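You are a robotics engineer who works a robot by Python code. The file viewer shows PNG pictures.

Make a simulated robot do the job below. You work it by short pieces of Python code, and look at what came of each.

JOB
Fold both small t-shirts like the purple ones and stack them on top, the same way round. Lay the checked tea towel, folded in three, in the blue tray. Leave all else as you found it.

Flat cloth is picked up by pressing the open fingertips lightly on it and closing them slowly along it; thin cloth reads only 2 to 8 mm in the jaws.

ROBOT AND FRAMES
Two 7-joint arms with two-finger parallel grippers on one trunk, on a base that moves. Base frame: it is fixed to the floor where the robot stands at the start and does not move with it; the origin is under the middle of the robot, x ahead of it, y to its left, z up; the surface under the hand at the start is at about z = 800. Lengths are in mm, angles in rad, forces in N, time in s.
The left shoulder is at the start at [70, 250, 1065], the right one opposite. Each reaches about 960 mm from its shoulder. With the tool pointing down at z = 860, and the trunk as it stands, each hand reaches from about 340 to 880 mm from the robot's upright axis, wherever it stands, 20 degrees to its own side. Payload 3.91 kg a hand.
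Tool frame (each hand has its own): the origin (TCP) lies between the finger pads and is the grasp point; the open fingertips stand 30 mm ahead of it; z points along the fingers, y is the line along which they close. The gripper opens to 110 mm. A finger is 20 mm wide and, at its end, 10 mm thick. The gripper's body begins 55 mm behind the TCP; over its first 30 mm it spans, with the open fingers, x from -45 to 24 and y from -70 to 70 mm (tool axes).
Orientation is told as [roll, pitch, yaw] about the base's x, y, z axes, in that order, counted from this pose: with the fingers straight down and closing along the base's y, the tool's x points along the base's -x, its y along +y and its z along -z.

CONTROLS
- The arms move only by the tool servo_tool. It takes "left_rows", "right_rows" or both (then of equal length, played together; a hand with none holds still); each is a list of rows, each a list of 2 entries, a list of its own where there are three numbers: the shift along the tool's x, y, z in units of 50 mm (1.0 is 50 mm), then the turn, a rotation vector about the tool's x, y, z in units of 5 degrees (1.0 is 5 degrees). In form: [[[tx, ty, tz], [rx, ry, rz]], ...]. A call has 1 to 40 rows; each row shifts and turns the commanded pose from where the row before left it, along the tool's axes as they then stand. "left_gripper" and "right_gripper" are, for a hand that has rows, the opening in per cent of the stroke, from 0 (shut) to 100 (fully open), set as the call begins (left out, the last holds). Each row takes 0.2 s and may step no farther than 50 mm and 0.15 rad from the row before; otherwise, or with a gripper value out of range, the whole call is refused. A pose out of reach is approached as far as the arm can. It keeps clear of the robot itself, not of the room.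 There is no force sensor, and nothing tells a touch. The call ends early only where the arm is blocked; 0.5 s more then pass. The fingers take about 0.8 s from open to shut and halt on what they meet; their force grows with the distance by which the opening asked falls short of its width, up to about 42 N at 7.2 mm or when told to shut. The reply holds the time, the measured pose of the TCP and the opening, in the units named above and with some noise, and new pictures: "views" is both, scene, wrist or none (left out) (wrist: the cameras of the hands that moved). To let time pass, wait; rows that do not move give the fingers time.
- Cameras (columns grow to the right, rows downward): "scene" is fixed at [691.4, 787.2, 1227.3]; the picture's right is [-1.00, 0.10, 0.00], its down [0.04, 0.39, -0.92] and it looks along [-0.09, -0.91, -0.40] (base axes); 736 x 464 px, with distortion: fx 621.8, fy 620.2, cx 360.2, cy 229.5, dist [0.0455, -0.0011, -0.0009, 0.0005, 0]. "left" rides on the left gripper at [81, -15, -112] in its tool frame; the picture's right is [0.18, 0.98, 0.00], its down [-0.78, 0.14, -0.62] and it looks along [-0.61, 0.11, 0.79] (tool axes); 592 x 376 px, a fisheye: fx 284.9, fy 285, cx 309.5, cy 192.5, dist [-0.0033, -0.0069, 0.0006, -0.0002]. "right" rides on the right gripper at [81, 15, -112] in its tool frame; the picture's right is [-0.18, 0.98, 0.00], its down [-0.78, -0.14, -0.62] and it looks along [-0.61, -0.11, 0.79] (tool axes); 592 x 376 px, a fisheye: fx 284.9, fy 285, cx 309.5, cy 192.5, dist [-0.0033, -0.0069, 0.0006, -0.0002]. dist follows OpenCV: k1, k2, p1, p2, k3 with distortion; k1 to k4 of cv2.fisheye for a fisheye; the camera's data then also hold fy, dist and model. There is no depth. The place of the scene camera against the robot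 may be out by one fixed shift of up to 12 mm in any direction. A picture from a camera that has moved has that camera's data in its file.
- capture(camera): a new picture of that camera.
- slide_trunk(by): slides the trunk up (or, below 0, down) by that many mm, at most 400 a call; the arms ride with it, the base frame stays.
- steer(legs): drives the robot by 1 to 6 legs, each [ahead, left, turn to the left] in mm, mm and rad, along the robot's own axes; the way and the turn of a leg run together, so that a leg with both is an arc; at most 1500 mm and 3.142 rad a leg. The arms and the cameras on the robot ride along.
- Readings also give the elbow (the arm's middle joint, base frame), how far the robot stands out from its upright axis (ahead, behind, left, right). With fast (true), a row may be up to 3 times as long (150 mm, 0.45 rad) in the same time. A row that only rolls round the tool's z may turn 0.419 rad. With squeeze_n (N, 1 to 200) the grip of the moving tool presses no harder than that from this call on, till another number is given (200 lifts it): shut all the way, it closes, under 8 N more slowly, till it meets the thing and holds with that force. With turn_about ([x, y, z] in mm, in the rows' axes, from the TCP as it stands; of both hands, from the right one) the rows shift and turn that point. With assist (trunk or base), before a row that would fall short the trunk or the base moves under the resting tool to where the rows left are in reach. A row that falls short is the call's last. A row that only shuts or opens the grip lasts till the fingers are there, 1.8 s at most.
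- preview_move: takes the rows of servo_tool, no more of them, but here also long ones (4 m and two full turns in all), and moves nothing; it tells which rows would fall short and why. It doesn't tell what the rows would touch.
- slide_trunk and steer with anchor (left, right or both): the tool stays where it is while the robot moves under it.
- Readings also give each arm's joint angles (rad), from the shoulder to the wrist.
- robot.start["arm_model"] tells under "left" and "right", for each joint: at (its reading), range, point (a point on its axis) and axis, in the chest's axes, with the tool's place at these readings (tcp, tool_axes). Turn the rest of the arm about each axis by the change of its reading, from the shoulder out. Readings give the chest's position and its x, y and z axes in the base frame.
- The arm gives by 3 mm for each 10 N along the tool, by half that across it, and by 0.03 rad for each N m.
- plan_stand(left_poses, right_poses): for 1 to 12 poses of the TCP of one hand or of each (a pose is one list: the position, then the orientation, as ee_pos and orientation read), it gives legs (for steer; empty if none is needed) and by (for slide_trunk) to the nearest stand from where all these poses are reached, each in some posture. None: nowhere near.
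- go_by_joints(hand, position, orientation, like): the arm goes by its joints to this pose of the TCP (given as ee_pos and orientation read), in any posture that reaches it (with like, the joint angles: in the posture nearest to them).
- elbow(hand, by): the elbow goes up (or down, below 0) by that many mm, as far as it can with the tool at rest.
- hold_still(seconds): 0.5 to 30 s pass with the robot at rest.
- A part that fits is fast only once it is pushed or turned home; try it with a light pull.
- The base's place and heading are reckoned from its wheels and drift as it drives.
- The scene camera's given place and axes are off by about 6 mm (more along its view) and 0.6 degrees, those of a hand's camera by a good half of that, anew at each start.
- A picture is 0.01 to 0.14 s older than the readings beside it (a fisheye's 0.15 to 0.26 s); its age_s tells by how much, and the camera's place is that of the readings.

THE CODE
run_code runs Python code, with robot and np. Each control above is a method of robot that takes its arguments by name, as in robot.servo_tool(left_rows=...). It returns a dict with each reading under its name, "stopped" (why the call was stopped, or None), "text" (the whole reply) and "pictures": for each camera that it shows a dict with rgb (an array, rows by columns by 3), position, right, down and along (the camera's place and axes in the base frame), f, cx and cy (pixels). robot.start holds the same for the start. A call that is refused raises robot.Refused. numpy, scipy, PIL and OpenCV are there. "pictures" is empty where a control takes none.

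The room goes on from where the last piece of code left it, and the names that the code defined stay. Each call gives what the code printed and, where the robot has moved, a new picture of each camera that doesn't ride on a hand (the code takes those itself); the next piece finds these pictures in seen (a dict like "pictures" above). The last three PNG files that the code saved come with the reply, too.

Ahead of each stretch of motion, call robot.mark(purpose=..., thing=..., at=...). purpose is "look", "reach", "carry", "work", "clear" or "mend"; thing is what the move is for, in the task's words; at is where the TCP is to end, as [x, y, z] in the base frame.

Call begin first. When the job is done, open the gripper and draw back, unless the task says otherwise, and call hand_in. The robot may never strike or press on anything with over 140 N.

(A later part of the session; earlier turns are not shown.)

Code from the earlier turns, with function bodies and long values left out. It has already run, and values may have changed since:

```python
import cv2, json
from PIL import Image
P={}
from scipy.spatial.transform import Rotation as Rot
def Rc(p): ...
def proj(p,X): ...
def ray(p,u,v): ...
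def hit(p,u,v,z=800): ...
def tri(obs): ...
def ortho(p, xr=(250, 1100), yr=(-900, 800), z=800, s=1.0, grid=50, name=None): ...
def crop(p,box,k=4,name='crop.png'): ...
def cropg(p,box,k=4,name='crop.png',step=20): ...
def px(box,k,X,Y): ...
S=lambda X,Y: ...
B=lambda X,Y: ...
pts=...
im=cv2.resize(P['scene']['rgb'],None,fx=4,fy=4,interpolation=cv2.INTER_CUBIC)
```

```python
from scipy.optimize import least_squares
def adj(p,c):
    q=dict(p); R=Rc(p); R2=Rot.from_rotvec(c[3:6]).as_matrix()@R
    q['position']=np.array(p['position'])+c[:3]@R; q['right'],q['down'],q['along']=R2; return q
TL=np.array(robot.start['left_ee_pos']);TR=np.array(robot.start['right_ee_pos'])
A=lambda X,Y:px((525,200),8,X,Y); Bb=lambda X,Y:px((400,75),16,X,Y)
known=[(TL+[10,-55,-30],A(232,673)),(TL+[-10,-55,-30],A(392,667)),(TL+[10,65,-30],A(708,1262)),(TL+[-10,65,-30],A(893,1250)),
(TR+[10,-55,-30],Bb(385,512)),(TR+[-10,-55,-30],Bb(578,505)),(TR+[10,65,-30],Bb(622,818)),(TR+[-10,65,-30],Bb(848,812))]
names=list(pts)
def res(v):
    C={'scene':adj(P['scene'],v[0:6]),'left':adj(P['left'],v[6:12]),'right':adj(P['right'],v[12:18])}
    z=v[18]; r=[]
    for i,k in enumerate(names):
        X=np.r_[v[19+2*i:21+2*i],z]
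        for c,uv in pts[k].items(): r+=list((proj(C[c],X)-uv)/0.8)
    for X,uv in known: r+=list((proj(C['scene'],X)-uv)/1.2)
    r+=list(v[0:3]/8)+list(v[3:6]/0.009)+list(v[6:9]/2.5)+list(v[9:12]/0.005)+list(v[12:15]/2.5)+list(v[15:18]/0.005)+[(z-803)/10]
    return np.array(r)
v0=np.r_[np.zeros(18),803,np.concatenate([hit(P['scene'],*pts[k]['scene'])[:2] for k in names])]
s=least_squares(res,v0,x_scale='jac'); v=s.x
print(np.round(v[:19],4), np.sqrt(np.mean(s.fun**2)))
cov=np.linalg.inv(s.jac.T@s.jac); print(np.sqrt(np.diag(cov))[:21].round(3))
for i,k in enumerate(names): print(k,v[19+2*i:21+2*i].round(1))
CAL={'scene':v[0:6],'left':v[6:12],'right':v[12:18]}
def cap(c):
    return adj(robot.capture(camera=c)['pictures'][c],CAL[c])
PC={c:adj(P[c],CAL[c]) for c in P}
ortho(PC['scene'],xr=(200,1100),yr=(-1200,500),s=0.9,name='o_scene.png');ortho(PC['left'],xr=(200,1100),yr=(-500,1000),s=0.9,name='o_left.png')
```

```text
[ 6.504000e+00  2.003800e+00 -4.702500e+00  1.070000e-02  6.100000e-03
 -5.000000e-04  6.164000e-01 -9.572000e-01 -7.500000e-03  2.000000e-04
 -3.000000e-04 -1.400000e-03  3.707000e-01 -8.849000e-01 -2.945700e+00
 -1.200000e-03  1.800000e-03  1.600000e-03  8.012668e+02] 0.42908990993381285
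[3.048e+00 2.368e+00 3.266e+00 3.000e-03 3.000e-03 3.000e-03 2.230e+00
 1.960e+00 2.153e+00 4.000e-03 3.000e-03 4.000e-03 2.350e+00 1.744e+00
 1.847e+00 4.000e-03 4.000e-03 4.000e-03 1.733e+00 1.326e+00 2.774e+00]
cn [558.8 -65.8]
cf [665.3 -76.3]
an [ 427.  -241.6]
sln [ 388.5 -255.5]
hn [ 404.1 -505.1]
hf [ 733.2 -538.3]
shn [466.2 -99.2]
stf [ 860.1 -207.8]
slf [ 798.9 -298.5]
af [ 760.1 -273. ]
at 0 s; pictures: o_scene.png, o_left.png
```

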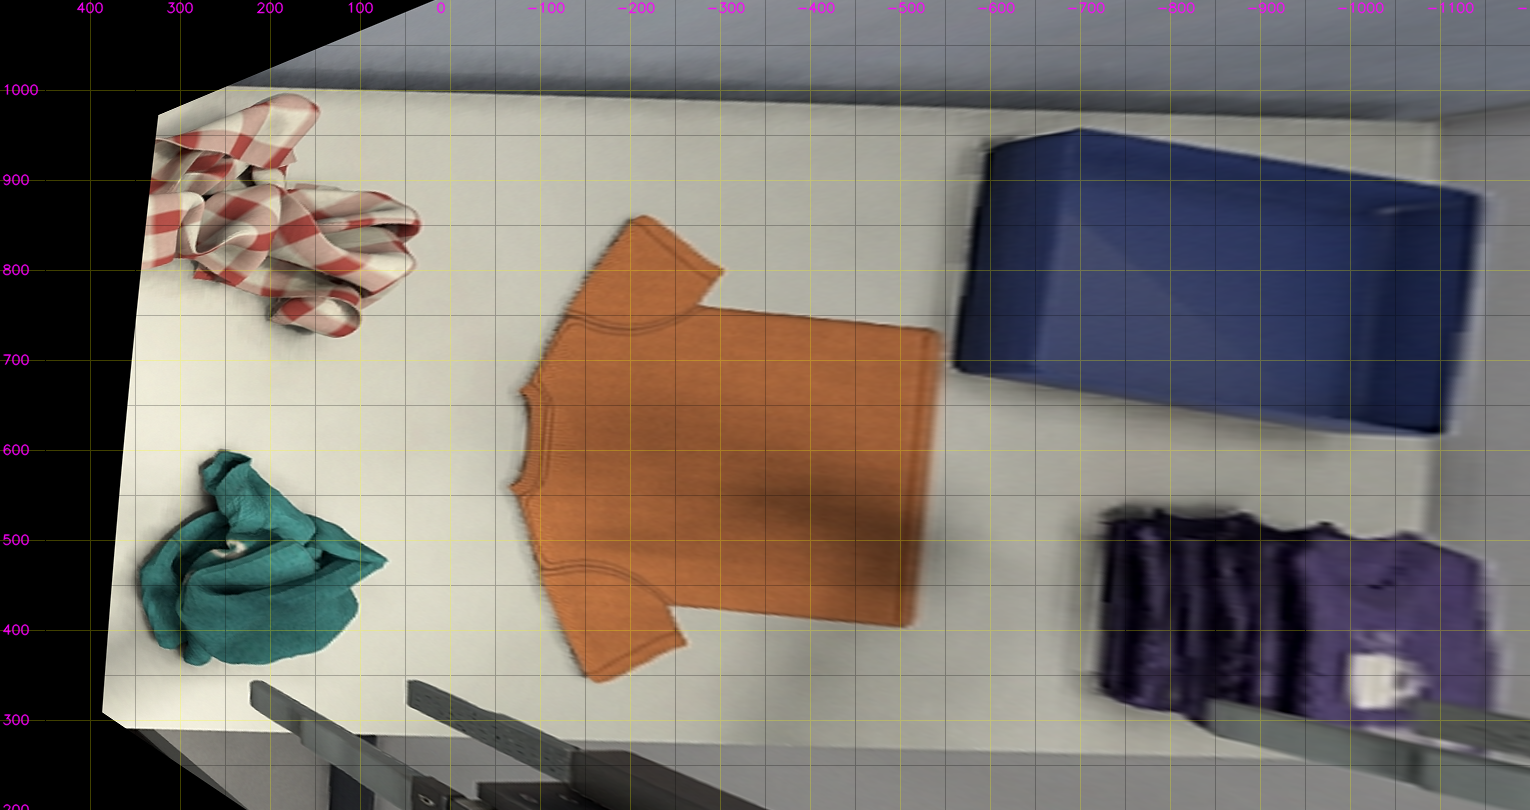

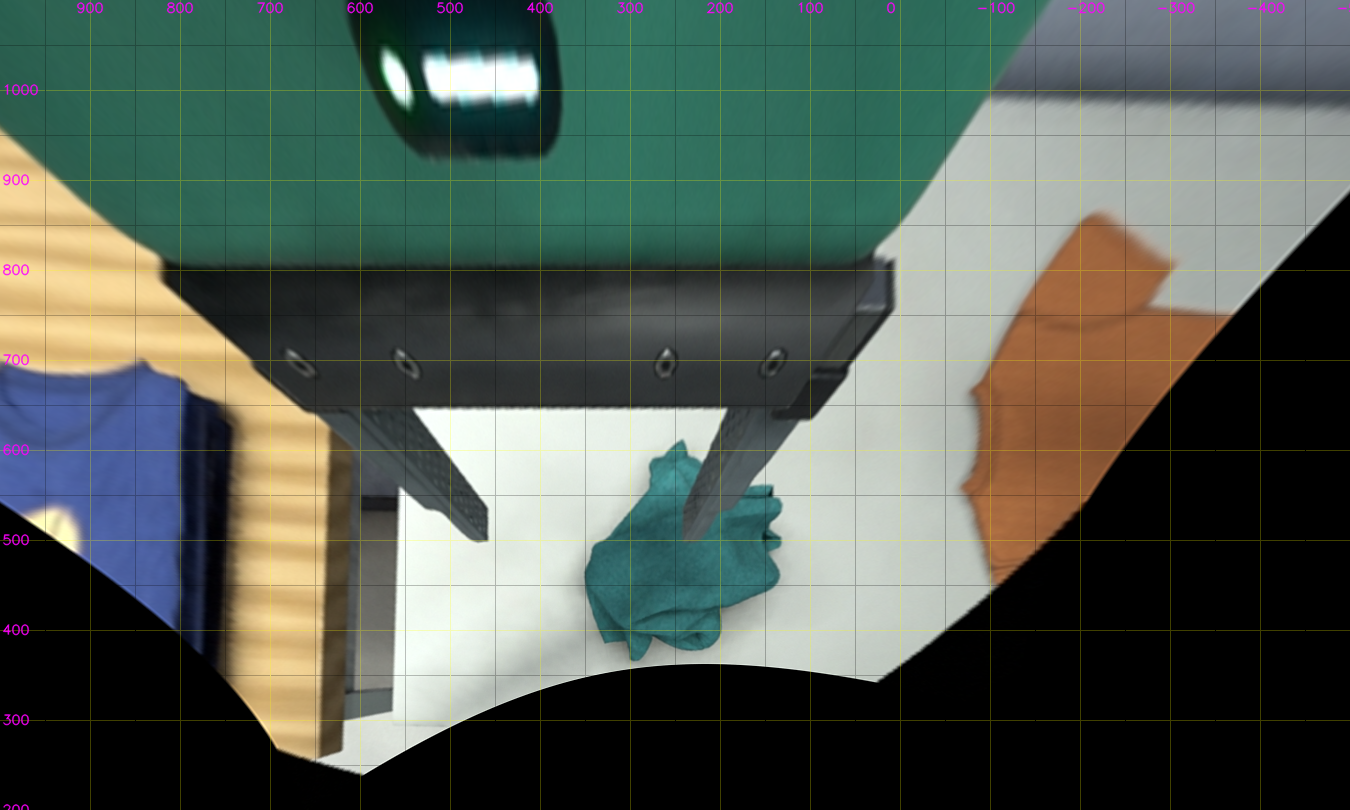

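```python
def avgcap(c,n=6):
    ps=[cap(c) for _ in range(n)]; q=dict(ps[0]); q['rgb']=np.mean([p['rgb'].astype(float) for p in ps],0).round().astype(np.uint8)
    for k in ['position','right','down','along']: q[k]=np.mean([p[k] for p in ps],0)
    return q
PS=avgcap('scene'); PR=avgcap('right'); PL=avgcap('left')
def bright(p,g=0.6):
    q=dict(p); q['rgb']=(255*(p['rgb']/255.)**g).astype(np.uint8); return q
cropg(bright(PS),(350,90,470,150),12,'a.png',10)
cropg(bright(PR),(0,100,70,220),10,'b.png',10)
cropg(bright(PS,0.8),(380,280,640,450),6,'c.png',10)
```

```text
at 0 s; pictures: a.png, b.png, c.png
```

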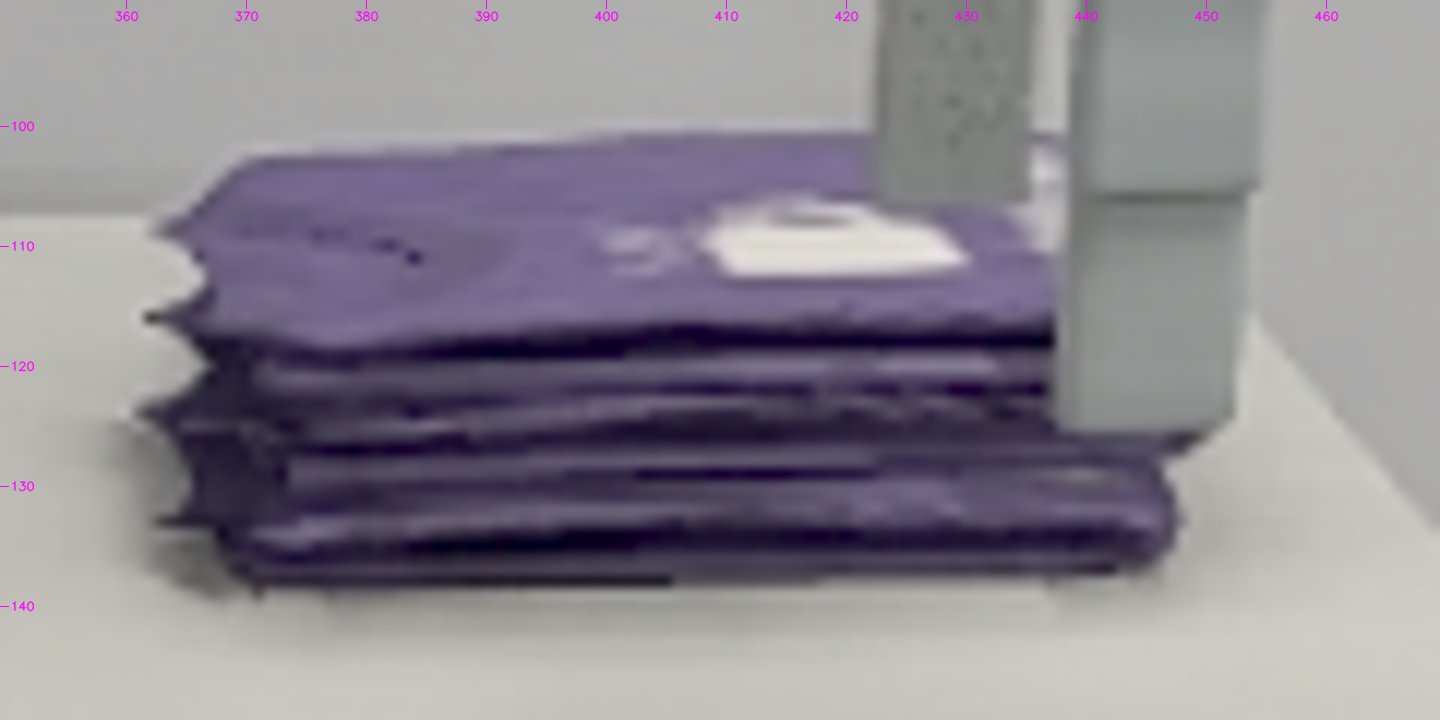

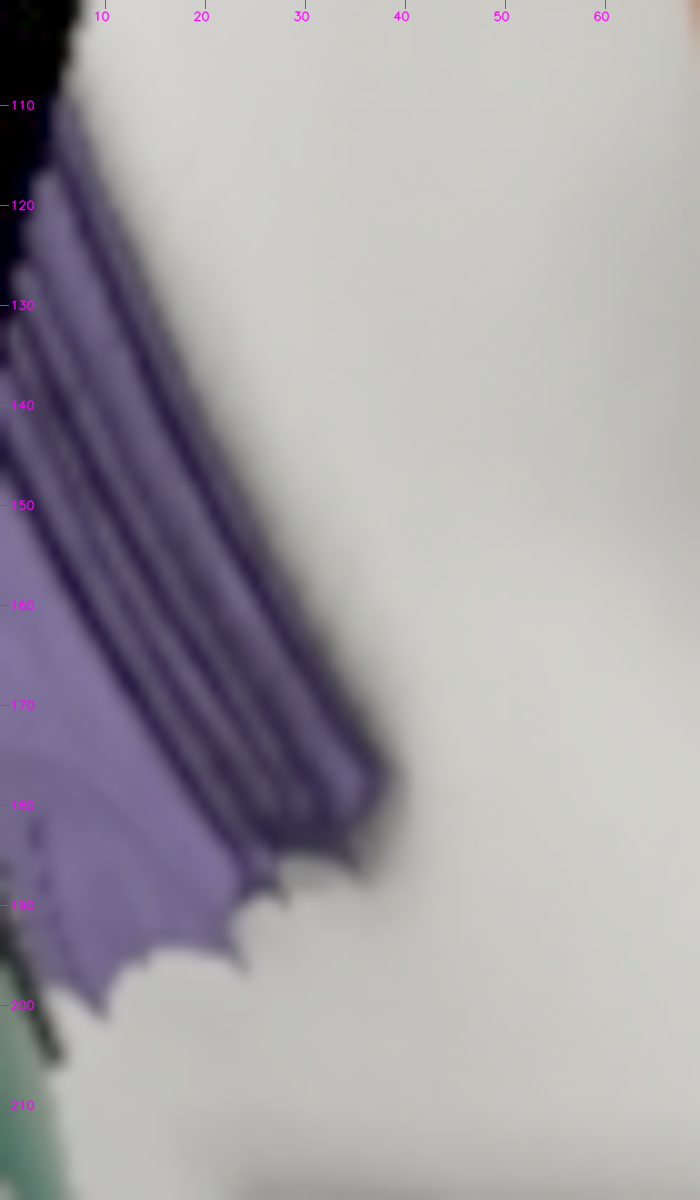

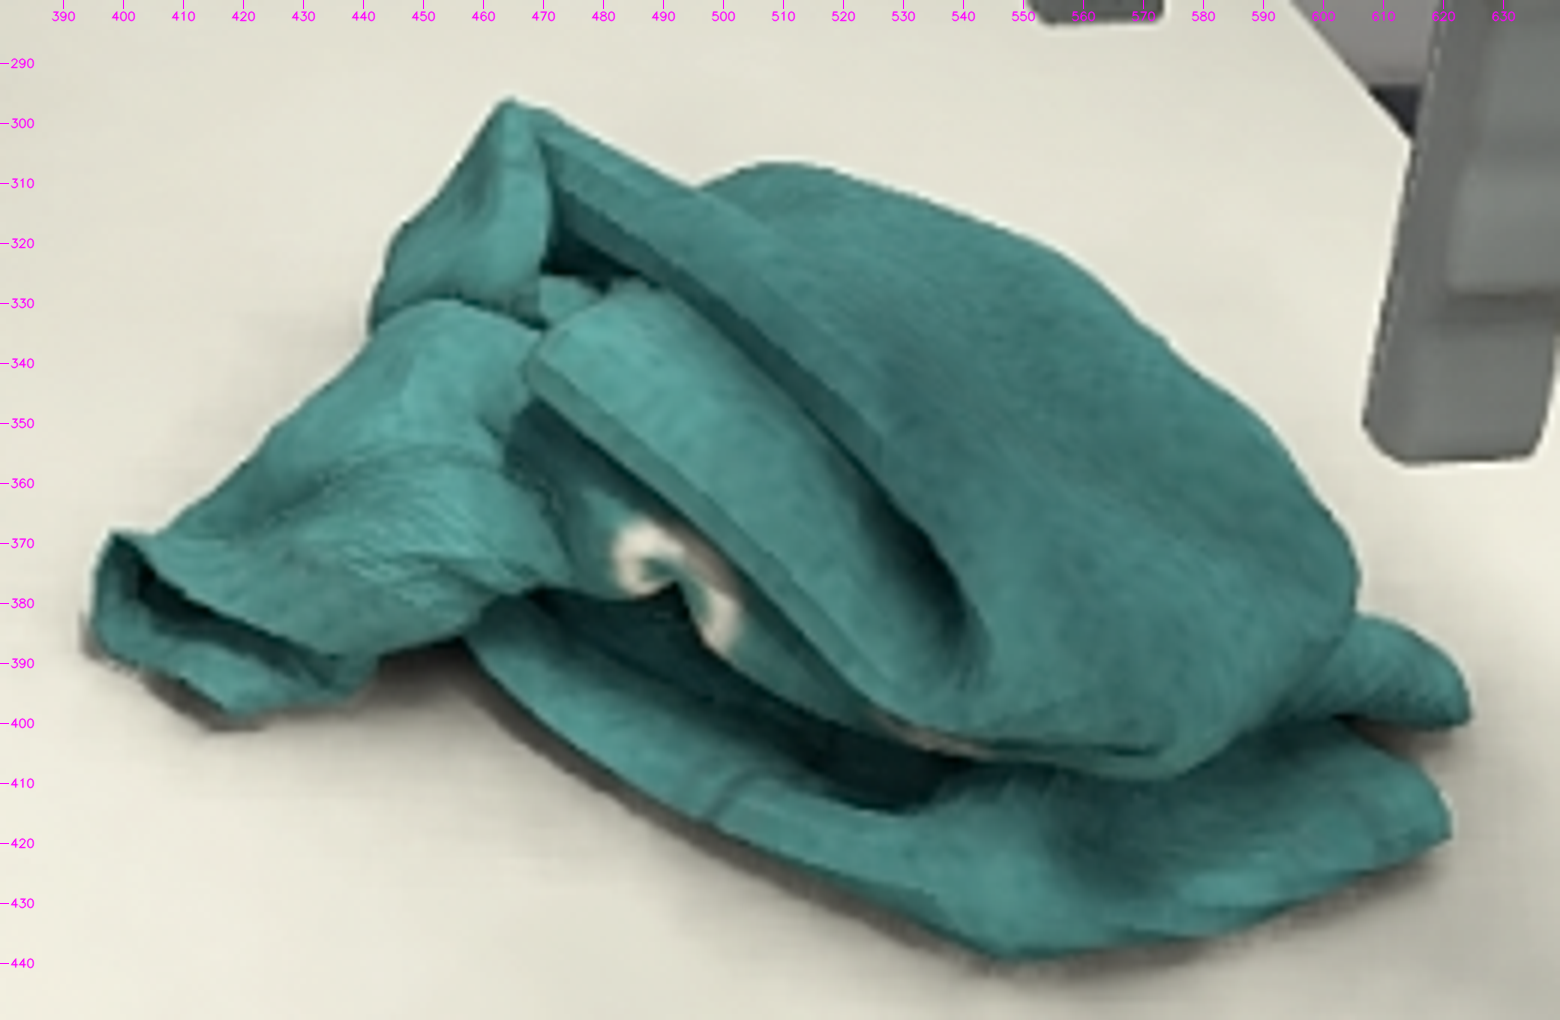

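```python
for a,b in [((361.5,115.8),(24.3,196.3)),((362,108.6),(10,201.5)),((362.5,133),(35.7,187)),((361,124),(28.3,190))]:
    print(tri([(PS,*a),(PR,*b)]))
for z in (850,855,860):
    print(z,[hit(PS,*uv,z).round(0)[:2] for uv in [(361.5,115.8),(362,108.6),(370,102.7),(372,119),(410,100.5),(410,117),(437,100.7),(437,117)]])
print([hit(PS,*uv,800).round(0)[:2] for uv in [(371,138.7),(444,137.5)]], hit(PS,448,133,812))
# tray
for uv in [(192,147),(305,149),(327,106.7),(238,105.3)]: print([hit(PS,*uv,z).round(0)[:2] for z in (825,830)])
for uv in [(194,159),(304,161)]: print(hit(PS,*uv,800).round(0))
ortho(bright(PS),xr=(250,600),yr=(-1000,-650),z=855,s=2.5,name='a.png')
R0=np.diag([-1.,1,-1])
def ori(r=0,p=0,y=0): return Rot.from_euler('xyz',[r,p,y],degrees=True).as_matrix()@R0
def eul(R): return Rot.from_matrix(R@R0.T).as_euler('xyz')
print(robot.preview_move.__doc__, robot.servo_tool.__doc__)
def pose6(p,R): return [float(x) for x in list(p)+list(eul(R))]
print(robot.plan_stand(left_poses=[pose6([835,-200,830],ori(0,0,-95)),pose6([370,-160,830],ori(0,0,-95)),pose6([590,-200,980],ori(0,0,-95))],right_poses=[pose6([720,-520,830],ori(0,0,85)),pose6([420,-490,830],ori(0,0,85))])['text'])
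```

```text
(array([ 537.36558144, -775.14561857,  846.00627502]), [2.656068048716008, 2.656183782363211])
(array([ 530.91588565, -858.23896019,  849.41402364]), [2.049034048950894, 2.0491963781740345])
(array([ 538.47841961, -761.4744552 ,  807.79611503]), [1.1541367788540922, 1.1546890001575405])
(array([ 537.17473036, -787.48656728,  821.24328543]), [3.1242646269188095, 3.124332384171632])
850 [array([ 540., -768.]), array([ 531., -848.]), array([ 502., -917.]), array([ 517., -732.]), array([ 388., -933.]), array([ 419., -742.]), array([ 313., -921.]), array([ 352., -734.])]
855 [array([ 542., -747.]), array([ 533., -826.]), array([ 504., -894.]), array([ 519., -712.]), array([ 391., -910.]), array([ 423., -722.]), array([ 318., -899.]), array([ 356., -714.])]
860 [array([ 543., -727.]), array([ 535., -804.]), array([ 507., -872.]), array([ 521., -691.]), array([ 395., -887.]), array([ 426., -701.]), array([ 323., -876.]), array([ 360., -694.])]
[array([ 519., -730.]), array([ 334., -722.])] [ 324.72458419 -719.33285701  812.        ]
[array([ 942., -611.]), array([ 938., -593.])]
[array([ 686., -571.]), array([ 686., -554.])]
[array([ 618., -991.]), array([ 619., -969.])]
[array([  875., -1033.]), array([  872., -1011.])]
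[ 938. -600.  800.]
[ 690. -561.  800.]
None None
legs: [[150.0, -150.0, 0.0], [0.0, 0.0, -0.262]]
by: 100.0
at 0 s; pictures: scene, a.png
```

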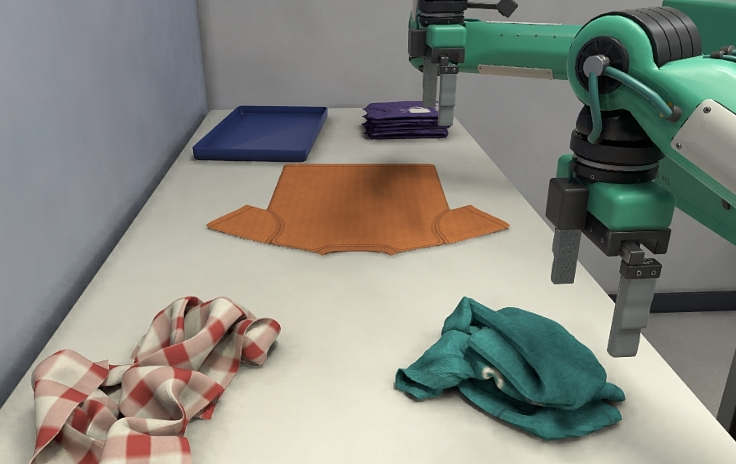

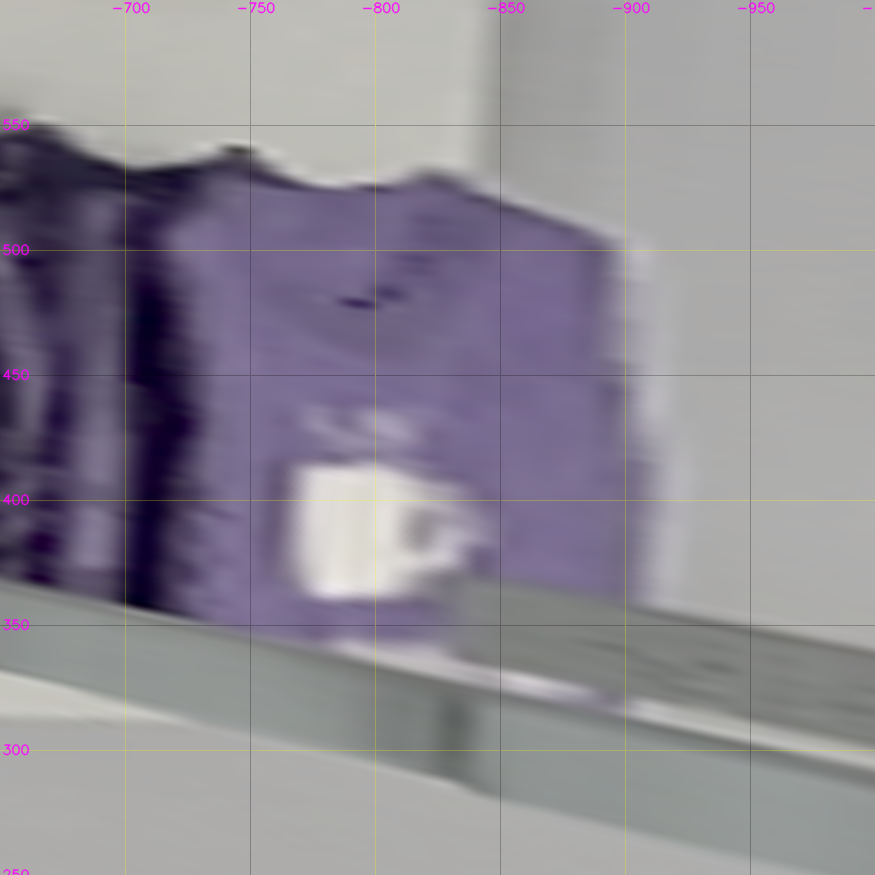

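```python
from scipy.interpolate import PchipInterpolator
from scipy.spatial.transform import Slerp
HANDS=('left','right')
def rd(n=4):
    rs=[robot.capture(camera='scene') for _ in range(n)]
    out=dict(rs[-1])
    for h in HANDS:
        out[h+'_ee_pos']=np.mean([r[h+'_ee_pos'] for r in rs],0)
        out[h+'_R']=Rot.from_euler('xyz',[r[h+'_orientation'] for r in rs]).mean().as_matrix()@R0
        out[h+'_sd']=np.std([r[h+'_ee_pos'] for r in rs],0)
    return out
CMD={}
def sync(hs=HANDS):
    r=rd()
    for h in hs: CMD[h]=(r[h+'_ee_pos'].copy(),r[h+'_R'].copy())
    return r
def torows(start,poses):
    p,R=start; rows=[]
    for q,Q in poses:
        t=R.T@(np.asarray(q)-p)/50; w=Rot.from_matrix(R.T@Q).as_rotvec()/np.radians(5)
        rows.append([[float(x) for x in t],[float(x) for x in w]]); p,R=np.asarray(q),Q
    return rows
def plan(W,v=200,w=0.65,ease=True,nmin=1):
    # W: hand -> list of (pos,R); same length; v mm/s, w rad/s
    K=len(next(iter(W.values()))); full={}
    for h,l in W.items():
        f=[CMD[h]]
        for p,R in l: f.append((np.asarray(p,float) if p is not None else f[-1][0],R if R is not None else f[-1][1]))
        full[h]=f
    vs=v if np.ndim(v) else [v]*K
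    dt=[max(1e-3,max(max(np.linalg.norm(f[i+1][0]-f[i][0])/vs[i],Rot.from_matrix(f[i][1].T@f[i+1][1]).magnitude()/w) for f in full.values())) for i in range(K)]
    T=np.r_[0,np.cumsum(dt)]
    N=max(nmin,int(np.ceil(T[-1]/0.2))+(1 if ease and T[-1]>0.5 else 0))
    while True:
        sp=np.ones(N)
        if ease and N>=4: sp[0]=sp[-1]=0.5
        ts=np.minimum(np.cumsum(sp)/sp.sum()*T[-1],T[-1]); out={}; ok=True
        for h,f in full.items():
            ps=PchipInterpolator(T,np.array([a[0] for a in f]))(ts)
            Rs=Slerp(T,Rot.from_matrix(np.array([a[1] for a in f])))(ts).as_matrix()
            out[h]=list(zip(ps,Rs))
            for r in torows(CMD[h],out[h]):
                if np.linalg.norm(r[0])>0.995 or np.linalg.norm(r[1])*np.radians(5)>0.149: ok=False
        if ok: return out
        N+=1
LAST={}
def show(r):
    for h in HANDS:
        print(h,np.round(r[h+'_ee_pos'],1),np.degrees(r[h+'_orientation']).round(1),'gap',r[h+'_finger_gap'],'cmd',CMD[h][0].round(1),'q',r[h+'_joint angles'])
    print('t',r['clock'],'stopped',r['stopped'],'base',r['robot x, y, heading'],'chest',r['chest position'])
def play(pl,gl=None,gr=None,quiet=False,**kw):
    N=len(next(iter(pl.values())))
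    for i in range(0,N,40):
        a=dict(kw)
        for h in pl:
            a[h+'_rows']=torows(CMD[h],pl[h][i:i+40]); g=gl if h=='left' else gr
            if g is not None and i==0: a[h+'_gripper']=float(g)/110*100
        r=robot.servo_tool(**a)
        for h in pl: CMD[h]=(np.array(pl[h][i:i+40][-1][0]),pl[h][i:i+40][-1][1])
        LAST['r']=r
        if r['stopped']:
            print('STOPPED',r['text']); sync(list(pl)); raise RuntimeError('stopped')
    if not quiet: show(r)
    return r
def prev(pl):
    r=robot.preview_move(**{h+'_rows':torows(CMD[h],pl[h][:40]) for h in pl}); print(len(next(iter(pl.values()))),'rows:',r['text']); return r
def WW(L,R): return {h:l for h,l in (('left',L),('right',R)) if l is not None}
def move(L=None,R=None,v=200,w=0.65,gl=None,gr=None,nmin=1,quiet=False,**kw):
    return play(plan(WW(L,R),v,w,nmin=nmin),gl,gr,quiet,**kw)
# own kinematics
AM=robot.start['arm_model']
def fk(h,q):
    m=AM[h]; R=np.eye(3); t=np.zeros(3); J=[]
    for i in range(7):
        a=np.array(m['axis'][i]); a=a/np.linalg.norm(a); p=np.array(m['point'][i])
        J.append((R@p+t,R@a))
        Ri=Rot.from_rotvec(a*(q[i]-m['at'][i])).as_matrix(); t=t+R@(p-Ri@p); R=R@Ri
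    return R@np.array(m['tcp'])+t,R@np.array(m['tool_axes']).T,J
def ik(h,p,R,base=(0,0,0),cz=1064.2,q0=None):
    m=AM[h]; Rb=Rot.from_euler('z',base[2]).as_matrix(); pc=Rb.T@(np.asarray(p,float)-[base[0],base[1],cz])-[8,0,0]; Rc_=Rb.T@R
    lo,hi=np.array(m['range']).T; q0=np.clip(m['at'] if q0 is None else q0,lo+0.01,hi-0.01)
    def f(q):
        a,b,_=fk(h,q); return np.r_[(a-pc)/2,Rot.from_matrix(b@Rc_.T).as_rotvec()*100,0.05*(q-q0)]
    s=least_squares(f,q0,bounds=(lo,hi),max_nfev=60); return s.x,np.linalg.norm(s.fun[:3])*2,np.linalg.norm(s.fun[3:6])/100
r=sync(); print(r['left_sd'],r['right_sd'],CMD)
O=np.array([612,-71.]); ea=np.array([0.9954,-0.0958]); eb=np.array([-0.0958,-0.9954])
def SP(a,b,z): return np.r_[O+a*ea+b*eb,z]
for base in [(0,-420,0),(40,-400,0)]:
    print(base)
    for h,p,R in [('left',SP(-228,126,830),ori(0,0,-95.5)),('left',SP(228,126,830),ori(0,0,-95.5)),('left',SP(-88,126,970),ori(0,0,-95.5)),('right',SP(-140,432,830),ori(0,0,84.5)),('right',SP(140,432,830),ori(0,0,84.5)),('right',SP(-88,432,900),ori(0,0,84.5))]:
        q,e1,e2=ik(h,p,R,base); print(h,p.round(0),q.round(2),round(e1,1),round(e2,3))
```

```text
Traceback (most recent call last):
  File "code8", line 86, in <module>
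    r=sync(); print(r['left_sd'],r['right_sd'],CMD)
  File "code8", line 15, in sync
    r=rd()
  File "code8", line 9, in rd
    out[h+'_ee_pos']=np.mean([r[h+'_ee_pos'] for r in rs],0)
                              ~^^^^^^^^^^^^^
KeyError: 'left_ee_pos'
at 0 s; pictures: none, as the robot has not moved
```

```python
r=robot.capture(camera='left'); print(r.keys(), r['text'])
def frommeas(r,h): return (np.array(r[h+'_ee_pos'],float),Rot.from_euler('xyz',r[h+'_orientation']).as_matrix()@R0)
def sync(hs=HANDS,r=None):
    r=r or LAST['r']
    for h in hs: CMD[h]=frommeas(r,h)
LAST['r']=robot.start; sync()
for c in ('left','right'):
    ps=[robot.capture(camera=c)['pictures'][c] for _ in range(8)]
    print(np.array([p['position'] for p in ps]).T, np.std([p['along'] for p in ps],0))
O=np.array([612,-71.]); ea=np.array([0.9954,-0.0958]); eb=np.array([-0.0958,-0.9954])
def SP(a,b,z): return np.r_[O+a*ea+b*eb,z]
for base in [(0,-420,0),(40,-400,0)]:
    print(base)
    for h,p,R in [('left',SP(-228,126,830),ori(0,0,-95.5)),('left',SP(228,126,830),ori(0,0,-95.5)),('left',SP(-88,126,970),ori(0,0,-95.5)),('right',SP(-140,432,830),ori(0,0,84.5)),('right',SP(140,432,830),ori(0,0,84.5)),('right',SP(-88,432,900),ori(0,0,84.5))]:
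        q,e1,e2=ik(h,p,R,base); print(h,p.round(0),q.round(2),round(e1,1),round(e2,3))
```

```text
dict_keys(['stopped', 'text', 'taken', 'pictures']) taken
[[ 359.   359.   359.   359.   359.   359.   359.   359. ]
 [ 322.5  322.5  322.5  322.5  322.5  322.5  322.5  322.5]
 [1077.3 1077.3 1077.3 1077.3 1077.3 1077.3 1077.3 1077.3]] [0. 0. 0.]
[[ 405.5  405.5  405.5  405.5  405.5  405.5  405.5  405.5]
 [-110.1 -110.1 -110.1 -110.1 -110.1 -110.1 -110.1 -110.1]
 [1147.  1147.  1147.  1147.  1147.  1147.  1147.  1147. ]] [0.00000000e+00 1.38777878e-17 0.00000000e+00]
(0, -420, 0)
left [ 373. -175.  830.] [ 0.93  1.05 -1.02  2.44  1.35 -1.79 -0.38] 0.0 0.0
left [ 827. -218.  830.] [ 1.43  0.17 -1.24  0.51  1.24 -1.6  -1.35] 0.0 0.0
left [ 512. -188.  970.] [ 1.34  0.83 -1.02  2.01  1.59 -1.98 -0.53] 0.0 0.0
right [ 431. -488.  830.] [ 1.62  0.52 -1.76  2.15 -1.62  1.41 -2.99] 0.0 0.0
right [ 710. -514.  830.] [ 2.01  0.21 -2.43  1.62 -1.57  0.75 -3.  ] 35.1 0.462
right [ 483. -493.  900.] [ 1.58  0.52 -1.52  2.05 -1.57  1.64 -3.  ] 10.2 0.098
(40, -400, 0)
left [ 373. -175.  830.] [ 1.19  1.05 -1.34  2.51  1.41 -1.67 -0.23] 7.3 0.035
left [ 827. -218.  830.] [ 1.37  0.3  -1.24  0.86  1.25 -1.65 -1.15] 0.0 0.0
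left [ 512. -188.  970.] [ 1.31  0.81 -0.98  2.12  1.63 -2.01 -0.39] 0.0 0.0
right [ 431. -488.  830.] [ 1.53  0.59 -1.68  2.28 -1.68  1.5  -2.92] 0.0 0.0
right [ 710. -514.  830.] [ 2.06  0.26 -2.44  1.74 -1.57  0.76 -3.  ] 31.2 0.409
right [ 483. -493.  900.] [ 1.5   0.58 -1.42  2.16 -1.57  1.71 -3.  ] 4.9 0.044
at 0 s; pictures: none, as the robot has not moved
```

```python
def tilt(R,d,deg):
    # lean so that the fingers point toward horizontal direction d
    d=np.r_[d[0],d[1],0.]; d/=np.linalg.norm(d); ax=np.cross([0,0,-1.],d)
    return Rot.from_rotvec(ax*np.radians(deg)).as_matrix()@R
def tip(p,R): # TCP for a fingertip-centre position
    return (np.asarray(p,float)-30*R[:,2],R)
G=ori(0,0,-95.5)
for base,cz in [((0,-420,0),1064),((0,-400,0),1140),((0,-360,0),1110)]:
    print(base,cz)
    for h,(p,R) in [('left',tip(SP(-228,126,800),G)),('left',tip(SP(30,126,815),tilt(G,-ea,40))),('left',tip(SP(30,126,900),tilt(G,-ea,40))),('left',tip(SP(228,126,800),G)),('left',tip(SP(-30,126,815),tilt(G,ea,40))),
        ('right',tip(SP(-140,432,800),G)),('right',tip(SP(-55,432,815),tilt(G,-ea,40))),('right',tip(SP(140,432,800),G)),('right',tip(SP(55,432,815),tilt(G,ea,40)))]:
        q,e1,e2=ik(h,p,R,base,cz); print(h,p.round(0),q.round(2),round(e1,1),round(e2,3))
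```

```text
(0, -420, 0) 1064
left [ 373. -175.  830.] [ 0.93  1.05 -1.02  2.44  1.36 -1.79 -0.38] 0.0 0.0
left [ 649. -201.  838.] [ 1.54  0.39 -1.77  0.96  2.   -2.01 -1.07] 0.0 0.0
left [ 649. -201.  923.] [ 1.77  0.37 -2.02  0.98  2.25 -2.01 -1.09] 0.0 0.0
left [ 827. -218.  830.] [ 1.43  0.17 -1.24  0.51  1.24 -1.6  -1.35] 0.0 0.0
left [ 551. -192.  838.] [ 1.07  1.01 -1.25  2.26  0.67 -1.34 -0.41] 0.0 0.0
right [ 431. -488.  830.] [ 1.13  0.49 -1.25  2.15 -1.84  1.86  0.08] 0.0 0.0
right [ 535. -498.  838.] [ 1.32  0.4  -1.41  1.42 -1.16  1.89 -0.36] 0.0 0.0
right [ 710. -514.  830.] [ 1.37  0.32 -1.34  1.21 -1.81  1.66 -0.62] 0.0 0.0
right [ 606. -504.  838.] [ 1.28  0.53 -1.47  1.99 -2.51  1.59 -0.07] 0.0 0.0
(0, -400, 0) 1140
left [ 373. -175.  830.] [ 0.84  1.   -1.19  2.38  1.13 -1.67 -0.38] 0.0 0.0
left [ 649. -201.  838.] [ 1.35  0.33 -1.57  0.86  1.77 -2.01 -1.08] 0.0 0.0
left [ 649. -201.  923.] [ 1.56  0.36 -1.78  0.95  2.02 -2.01 -1.04] 0.0 0.0
left [ 827. -218.  830.] [ 1.35  0.07 -1.25  0.35  1.21 -1.47 -1.41] 0.0 0.0
left [ 551. -192.  838.] [ 0.89  0.93 -1.26  2.19  0.47 -1.29 -0.39] 0.0 0.0
right [ 431. -488.  830.] [ 1.    0.56 -1.31  2.12 -2.01  1.76 -0.02] 0.0 0.0
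right [ 535. -498.  838.] [ 1.2   0.42 -1.4   1.38 -1.29  1.87 -0.46] 0.0 0.0
right [ 710. -514.  830.] [ 1.24  0.34 -1.31  1.19 -1.92  1.59 -0.68] 0.0 0.0
right [ 606. -504.  838.] [ 1.13  0.57 -1.48  1.95 -2.67  1.49 -0.09] 0.0 0.0
(0, -360, 0) 1110
left [ 373. -175.  830.] [ 0.92  0.86 -1.18  2.4   1.2  -1.78 -0.26] 0.0 0.0
left [ 649. -201.  838.] [ 1.41  0.27 -1.62  0.87  1.87 -2.01 -1.01] 0.0 0.0
left [ 649. -201.  923.] [ 1.62  0.29 -1.82  0.94  2.12 -2.01 -0.99] 0.0 0.0
left [ 827. -218.  830.] [ 1.4   0.01 -1.25  0.34  1.21 -1.51 -1.36] 0.0 0.0
left [ 551. -192.  838.] [ 0.97  0.83 -1.28  2.21  0.5  -1.41 -0.35] 0.0 0.0
right [ 431. -488.  830.] [ 1.02  0.66 -1.23  2.19 -1.94  1.79 -0.06] 0.0 0.0
right [ 535. -498.  838.] [ 1.24  0.51 -1.4   1.44 -1.24  1.9  -0.47] 0.0 0.0
right [ 710. -514.  830.] [ 1.26  0.42 -1.27  1.24 -1.89  1.64 -0.71] 0.0 0.0
right [ 606. -504.  838.] [ 1.15  0.68 -1.44  2.02 -2.61  1.48 -0.14] 0.0 0.0
at 0 s; pictures: none, as the robot has not moved
```

```python
robot.mark(purpose="reach",thing="orange t-shirt",at=[373,-175,830])
r=robot.steer(legs=[[0,-420,0]]); LAST['r']=r; sync(); show(r); print(r['text'])
PL=cap('left');PR=cap('right')
def big(p,name,k=2): Image.fromarray(p['rgb']).resize((p['rgb'].shape[1]*k,p['rgb'].shape[0]*k),Image.BICUBIC).save(name)
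big(PR,'a.png'); ortho(PR,xr=(250,1000),yr=(-1100,-100),s=1.3,name='b.png'); ortho(PL,xr=(250,1000),yr=(-600,400),s=1.3,name='c.png')
```

```text
left [441.4 -97.2 964.2] [0.1 0.1 0.1] gap 110.1 cmd [441.4 -97.2 964.2] q [1.107, 1.133, -0.74, 2.196, 1.649, -2.011, 1.0]
right [ 486.4 -558.9 1034.3] [0.1 0.1 0.2] gap 110.1 cmd [ 486.4 -558.9 1034.3] q [1.546, 0.578, -1.086, 1.974, -1.396, 2.011, -1.71]
t 2.5 stopped None base [1.1, -433.0, -0.001] chest [5.0, -434.9, 1064.5]
clock: 2.5
left_ee_pos: [441.4, -97.2, 964.2]
left_orientation: [0.001, 0.001, 0.002]
left_finger_gap: 110.1
left_joint angles: [1.107, 1.133, -0.74, 2.196, 1.649, -2.011, 1.0]
left_elbow: [236.4, 172.2, 996.7]
right_ee_pos: [486.4, -558.9, 1034.3]
right_orientation: [0.001, 0.002, 0.003]
right_finger_gap: 110.1
right_joint angles: [1.546, 0.578, -1.086, 1.974, -1.396, 2.011, -1.71]
right_elbow: [416.5, -886.1, 1068.1]
trunk travel left (down, up): [-500.0, 440.0]
robot x, y, heading: [1.1, -433.0, -0.001]
stands out: [530.0, 290.0, 689.0, 536.0]
chest position: [5.0, -434.9, 1064.5]
chest axes: [[1.0, 0.0028, -0.0035], [-0.0028, 1.0, 0.0016], [0.0035, -0.0016, 1.0]]
at 2 s; pictures: scene, a.png, b.png, c.png
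```

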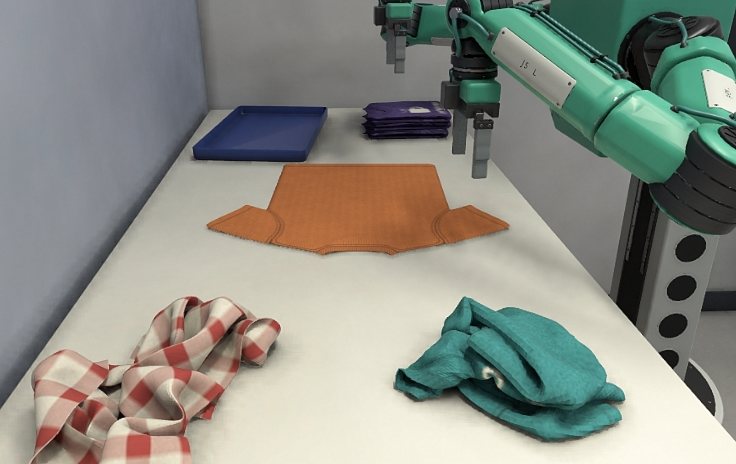

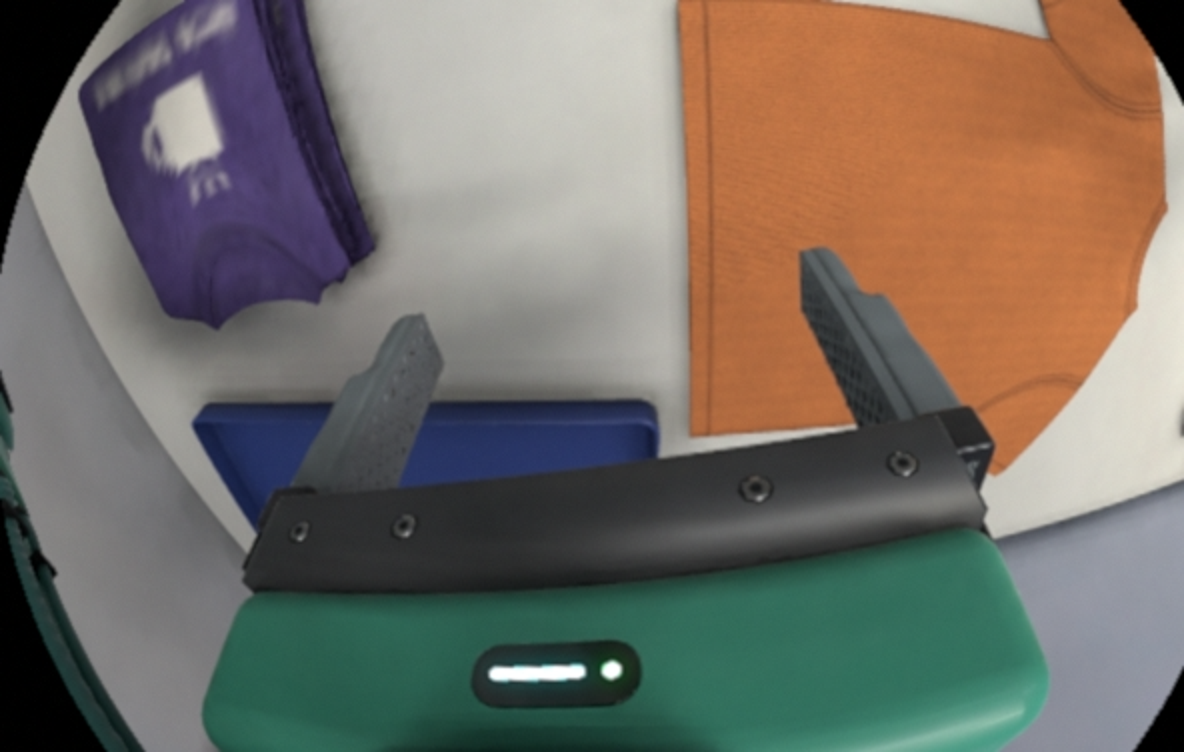

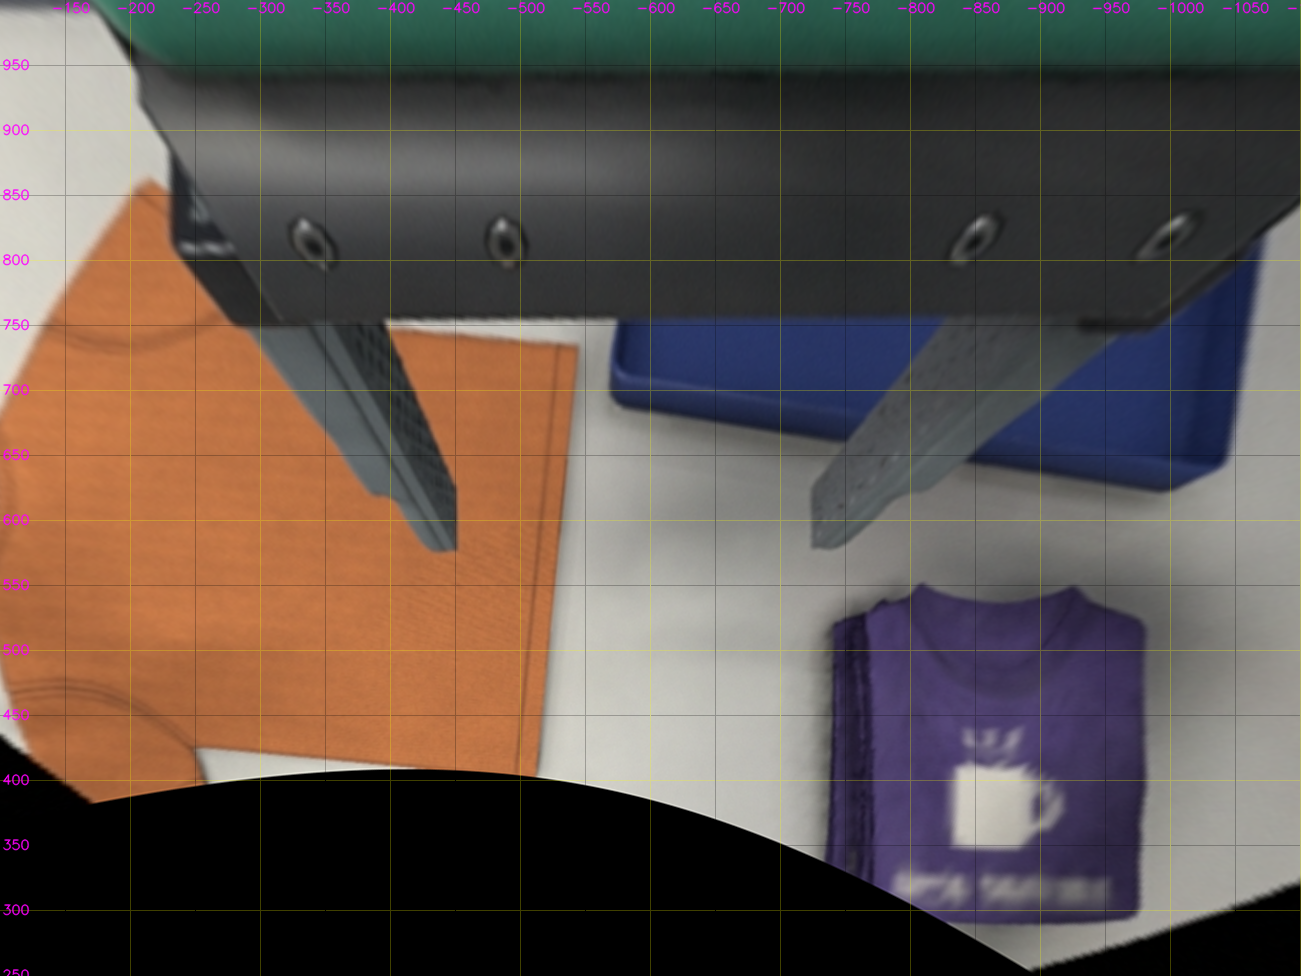

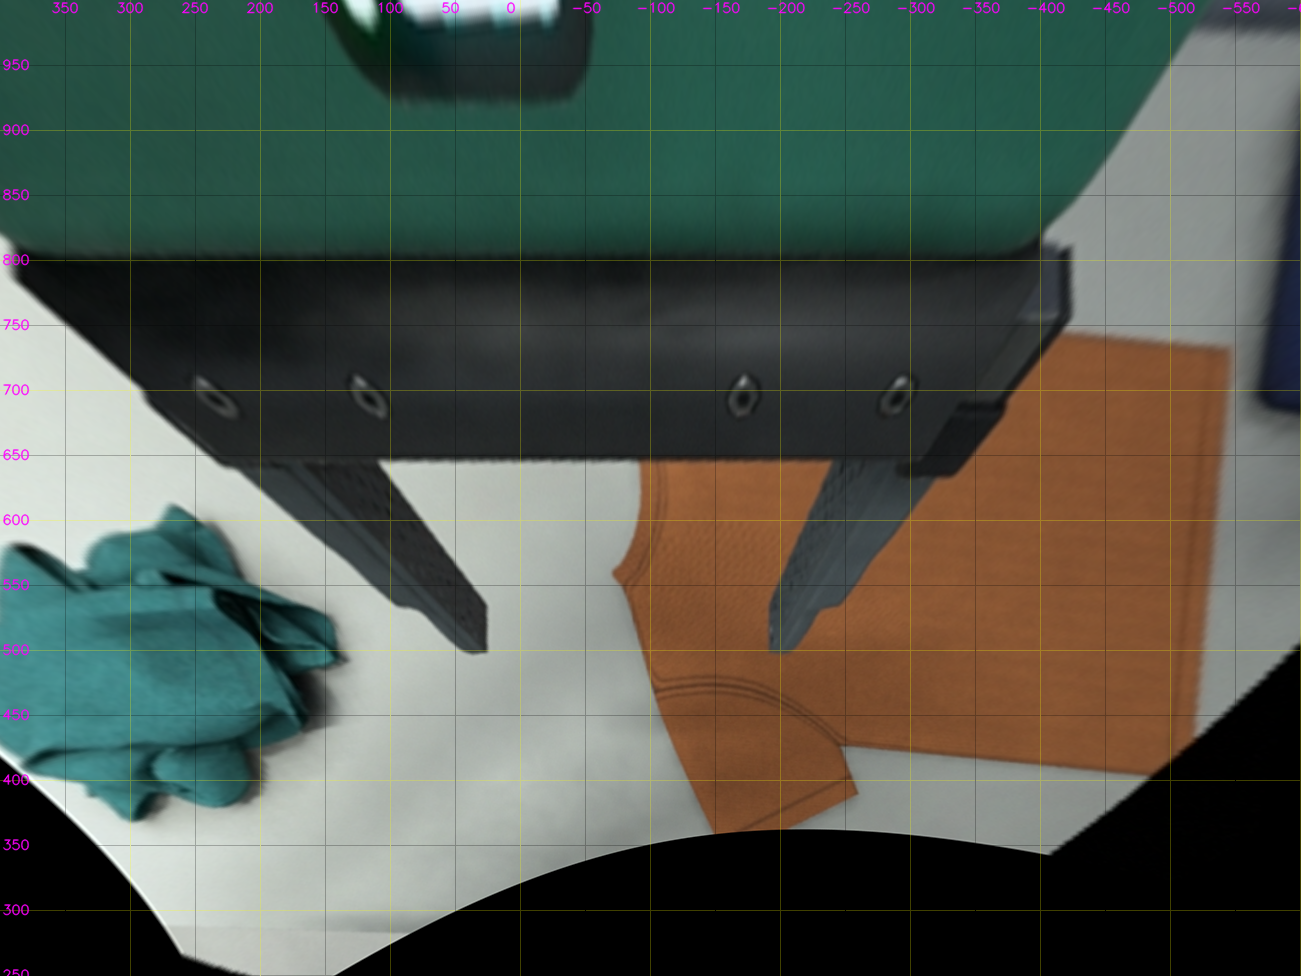

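```python
ortho(PR,xr=(250,600),yr=(-1000,-650),z=851,s=2.5,name='c.png')
O=np.array([612,-75.])
G=ori(0,0,-95.5)
pl=plan(WW([tip(SP(-231,126,825),G)],[tip(SP(-143,434,825),G)]),v=200,w=0.72)
prev(pl)
robot.mark(purpose="reach",thing="orange t-shirt",at=[float(x) for x in SP(-231,126,830)])
play(pl,gl=34,gr=34)
PL=cap('left');PR=cap('right')
big(PL,'a.png');big(PR,'b.png')
```

```text
13 rows: every row is in reach
left [ 368.  -177.   854.6] [  0.    0.1 -95.3] gap 33.9 cmd [ 370.  -178.3  855. ] q [1.066, 1.096, -1.079, 2.464, 1.456, -1.768, -0.365]
right [ 425.5 -490.7  857. ] [ -0.1  -0.3 -95.2] gap 33.5 cmd [ 428.1 -493.3  855. ] q [1.496, 0.518, -1.541, 2.155, -1.63, 1.604, 0.159]
t 6.2 stopped None base [5.4, -430.2, 0.006] chest [4.4, -431.7, 1063.6]
at 6 s; pictures: scene, c.png, a.png, b.png
```

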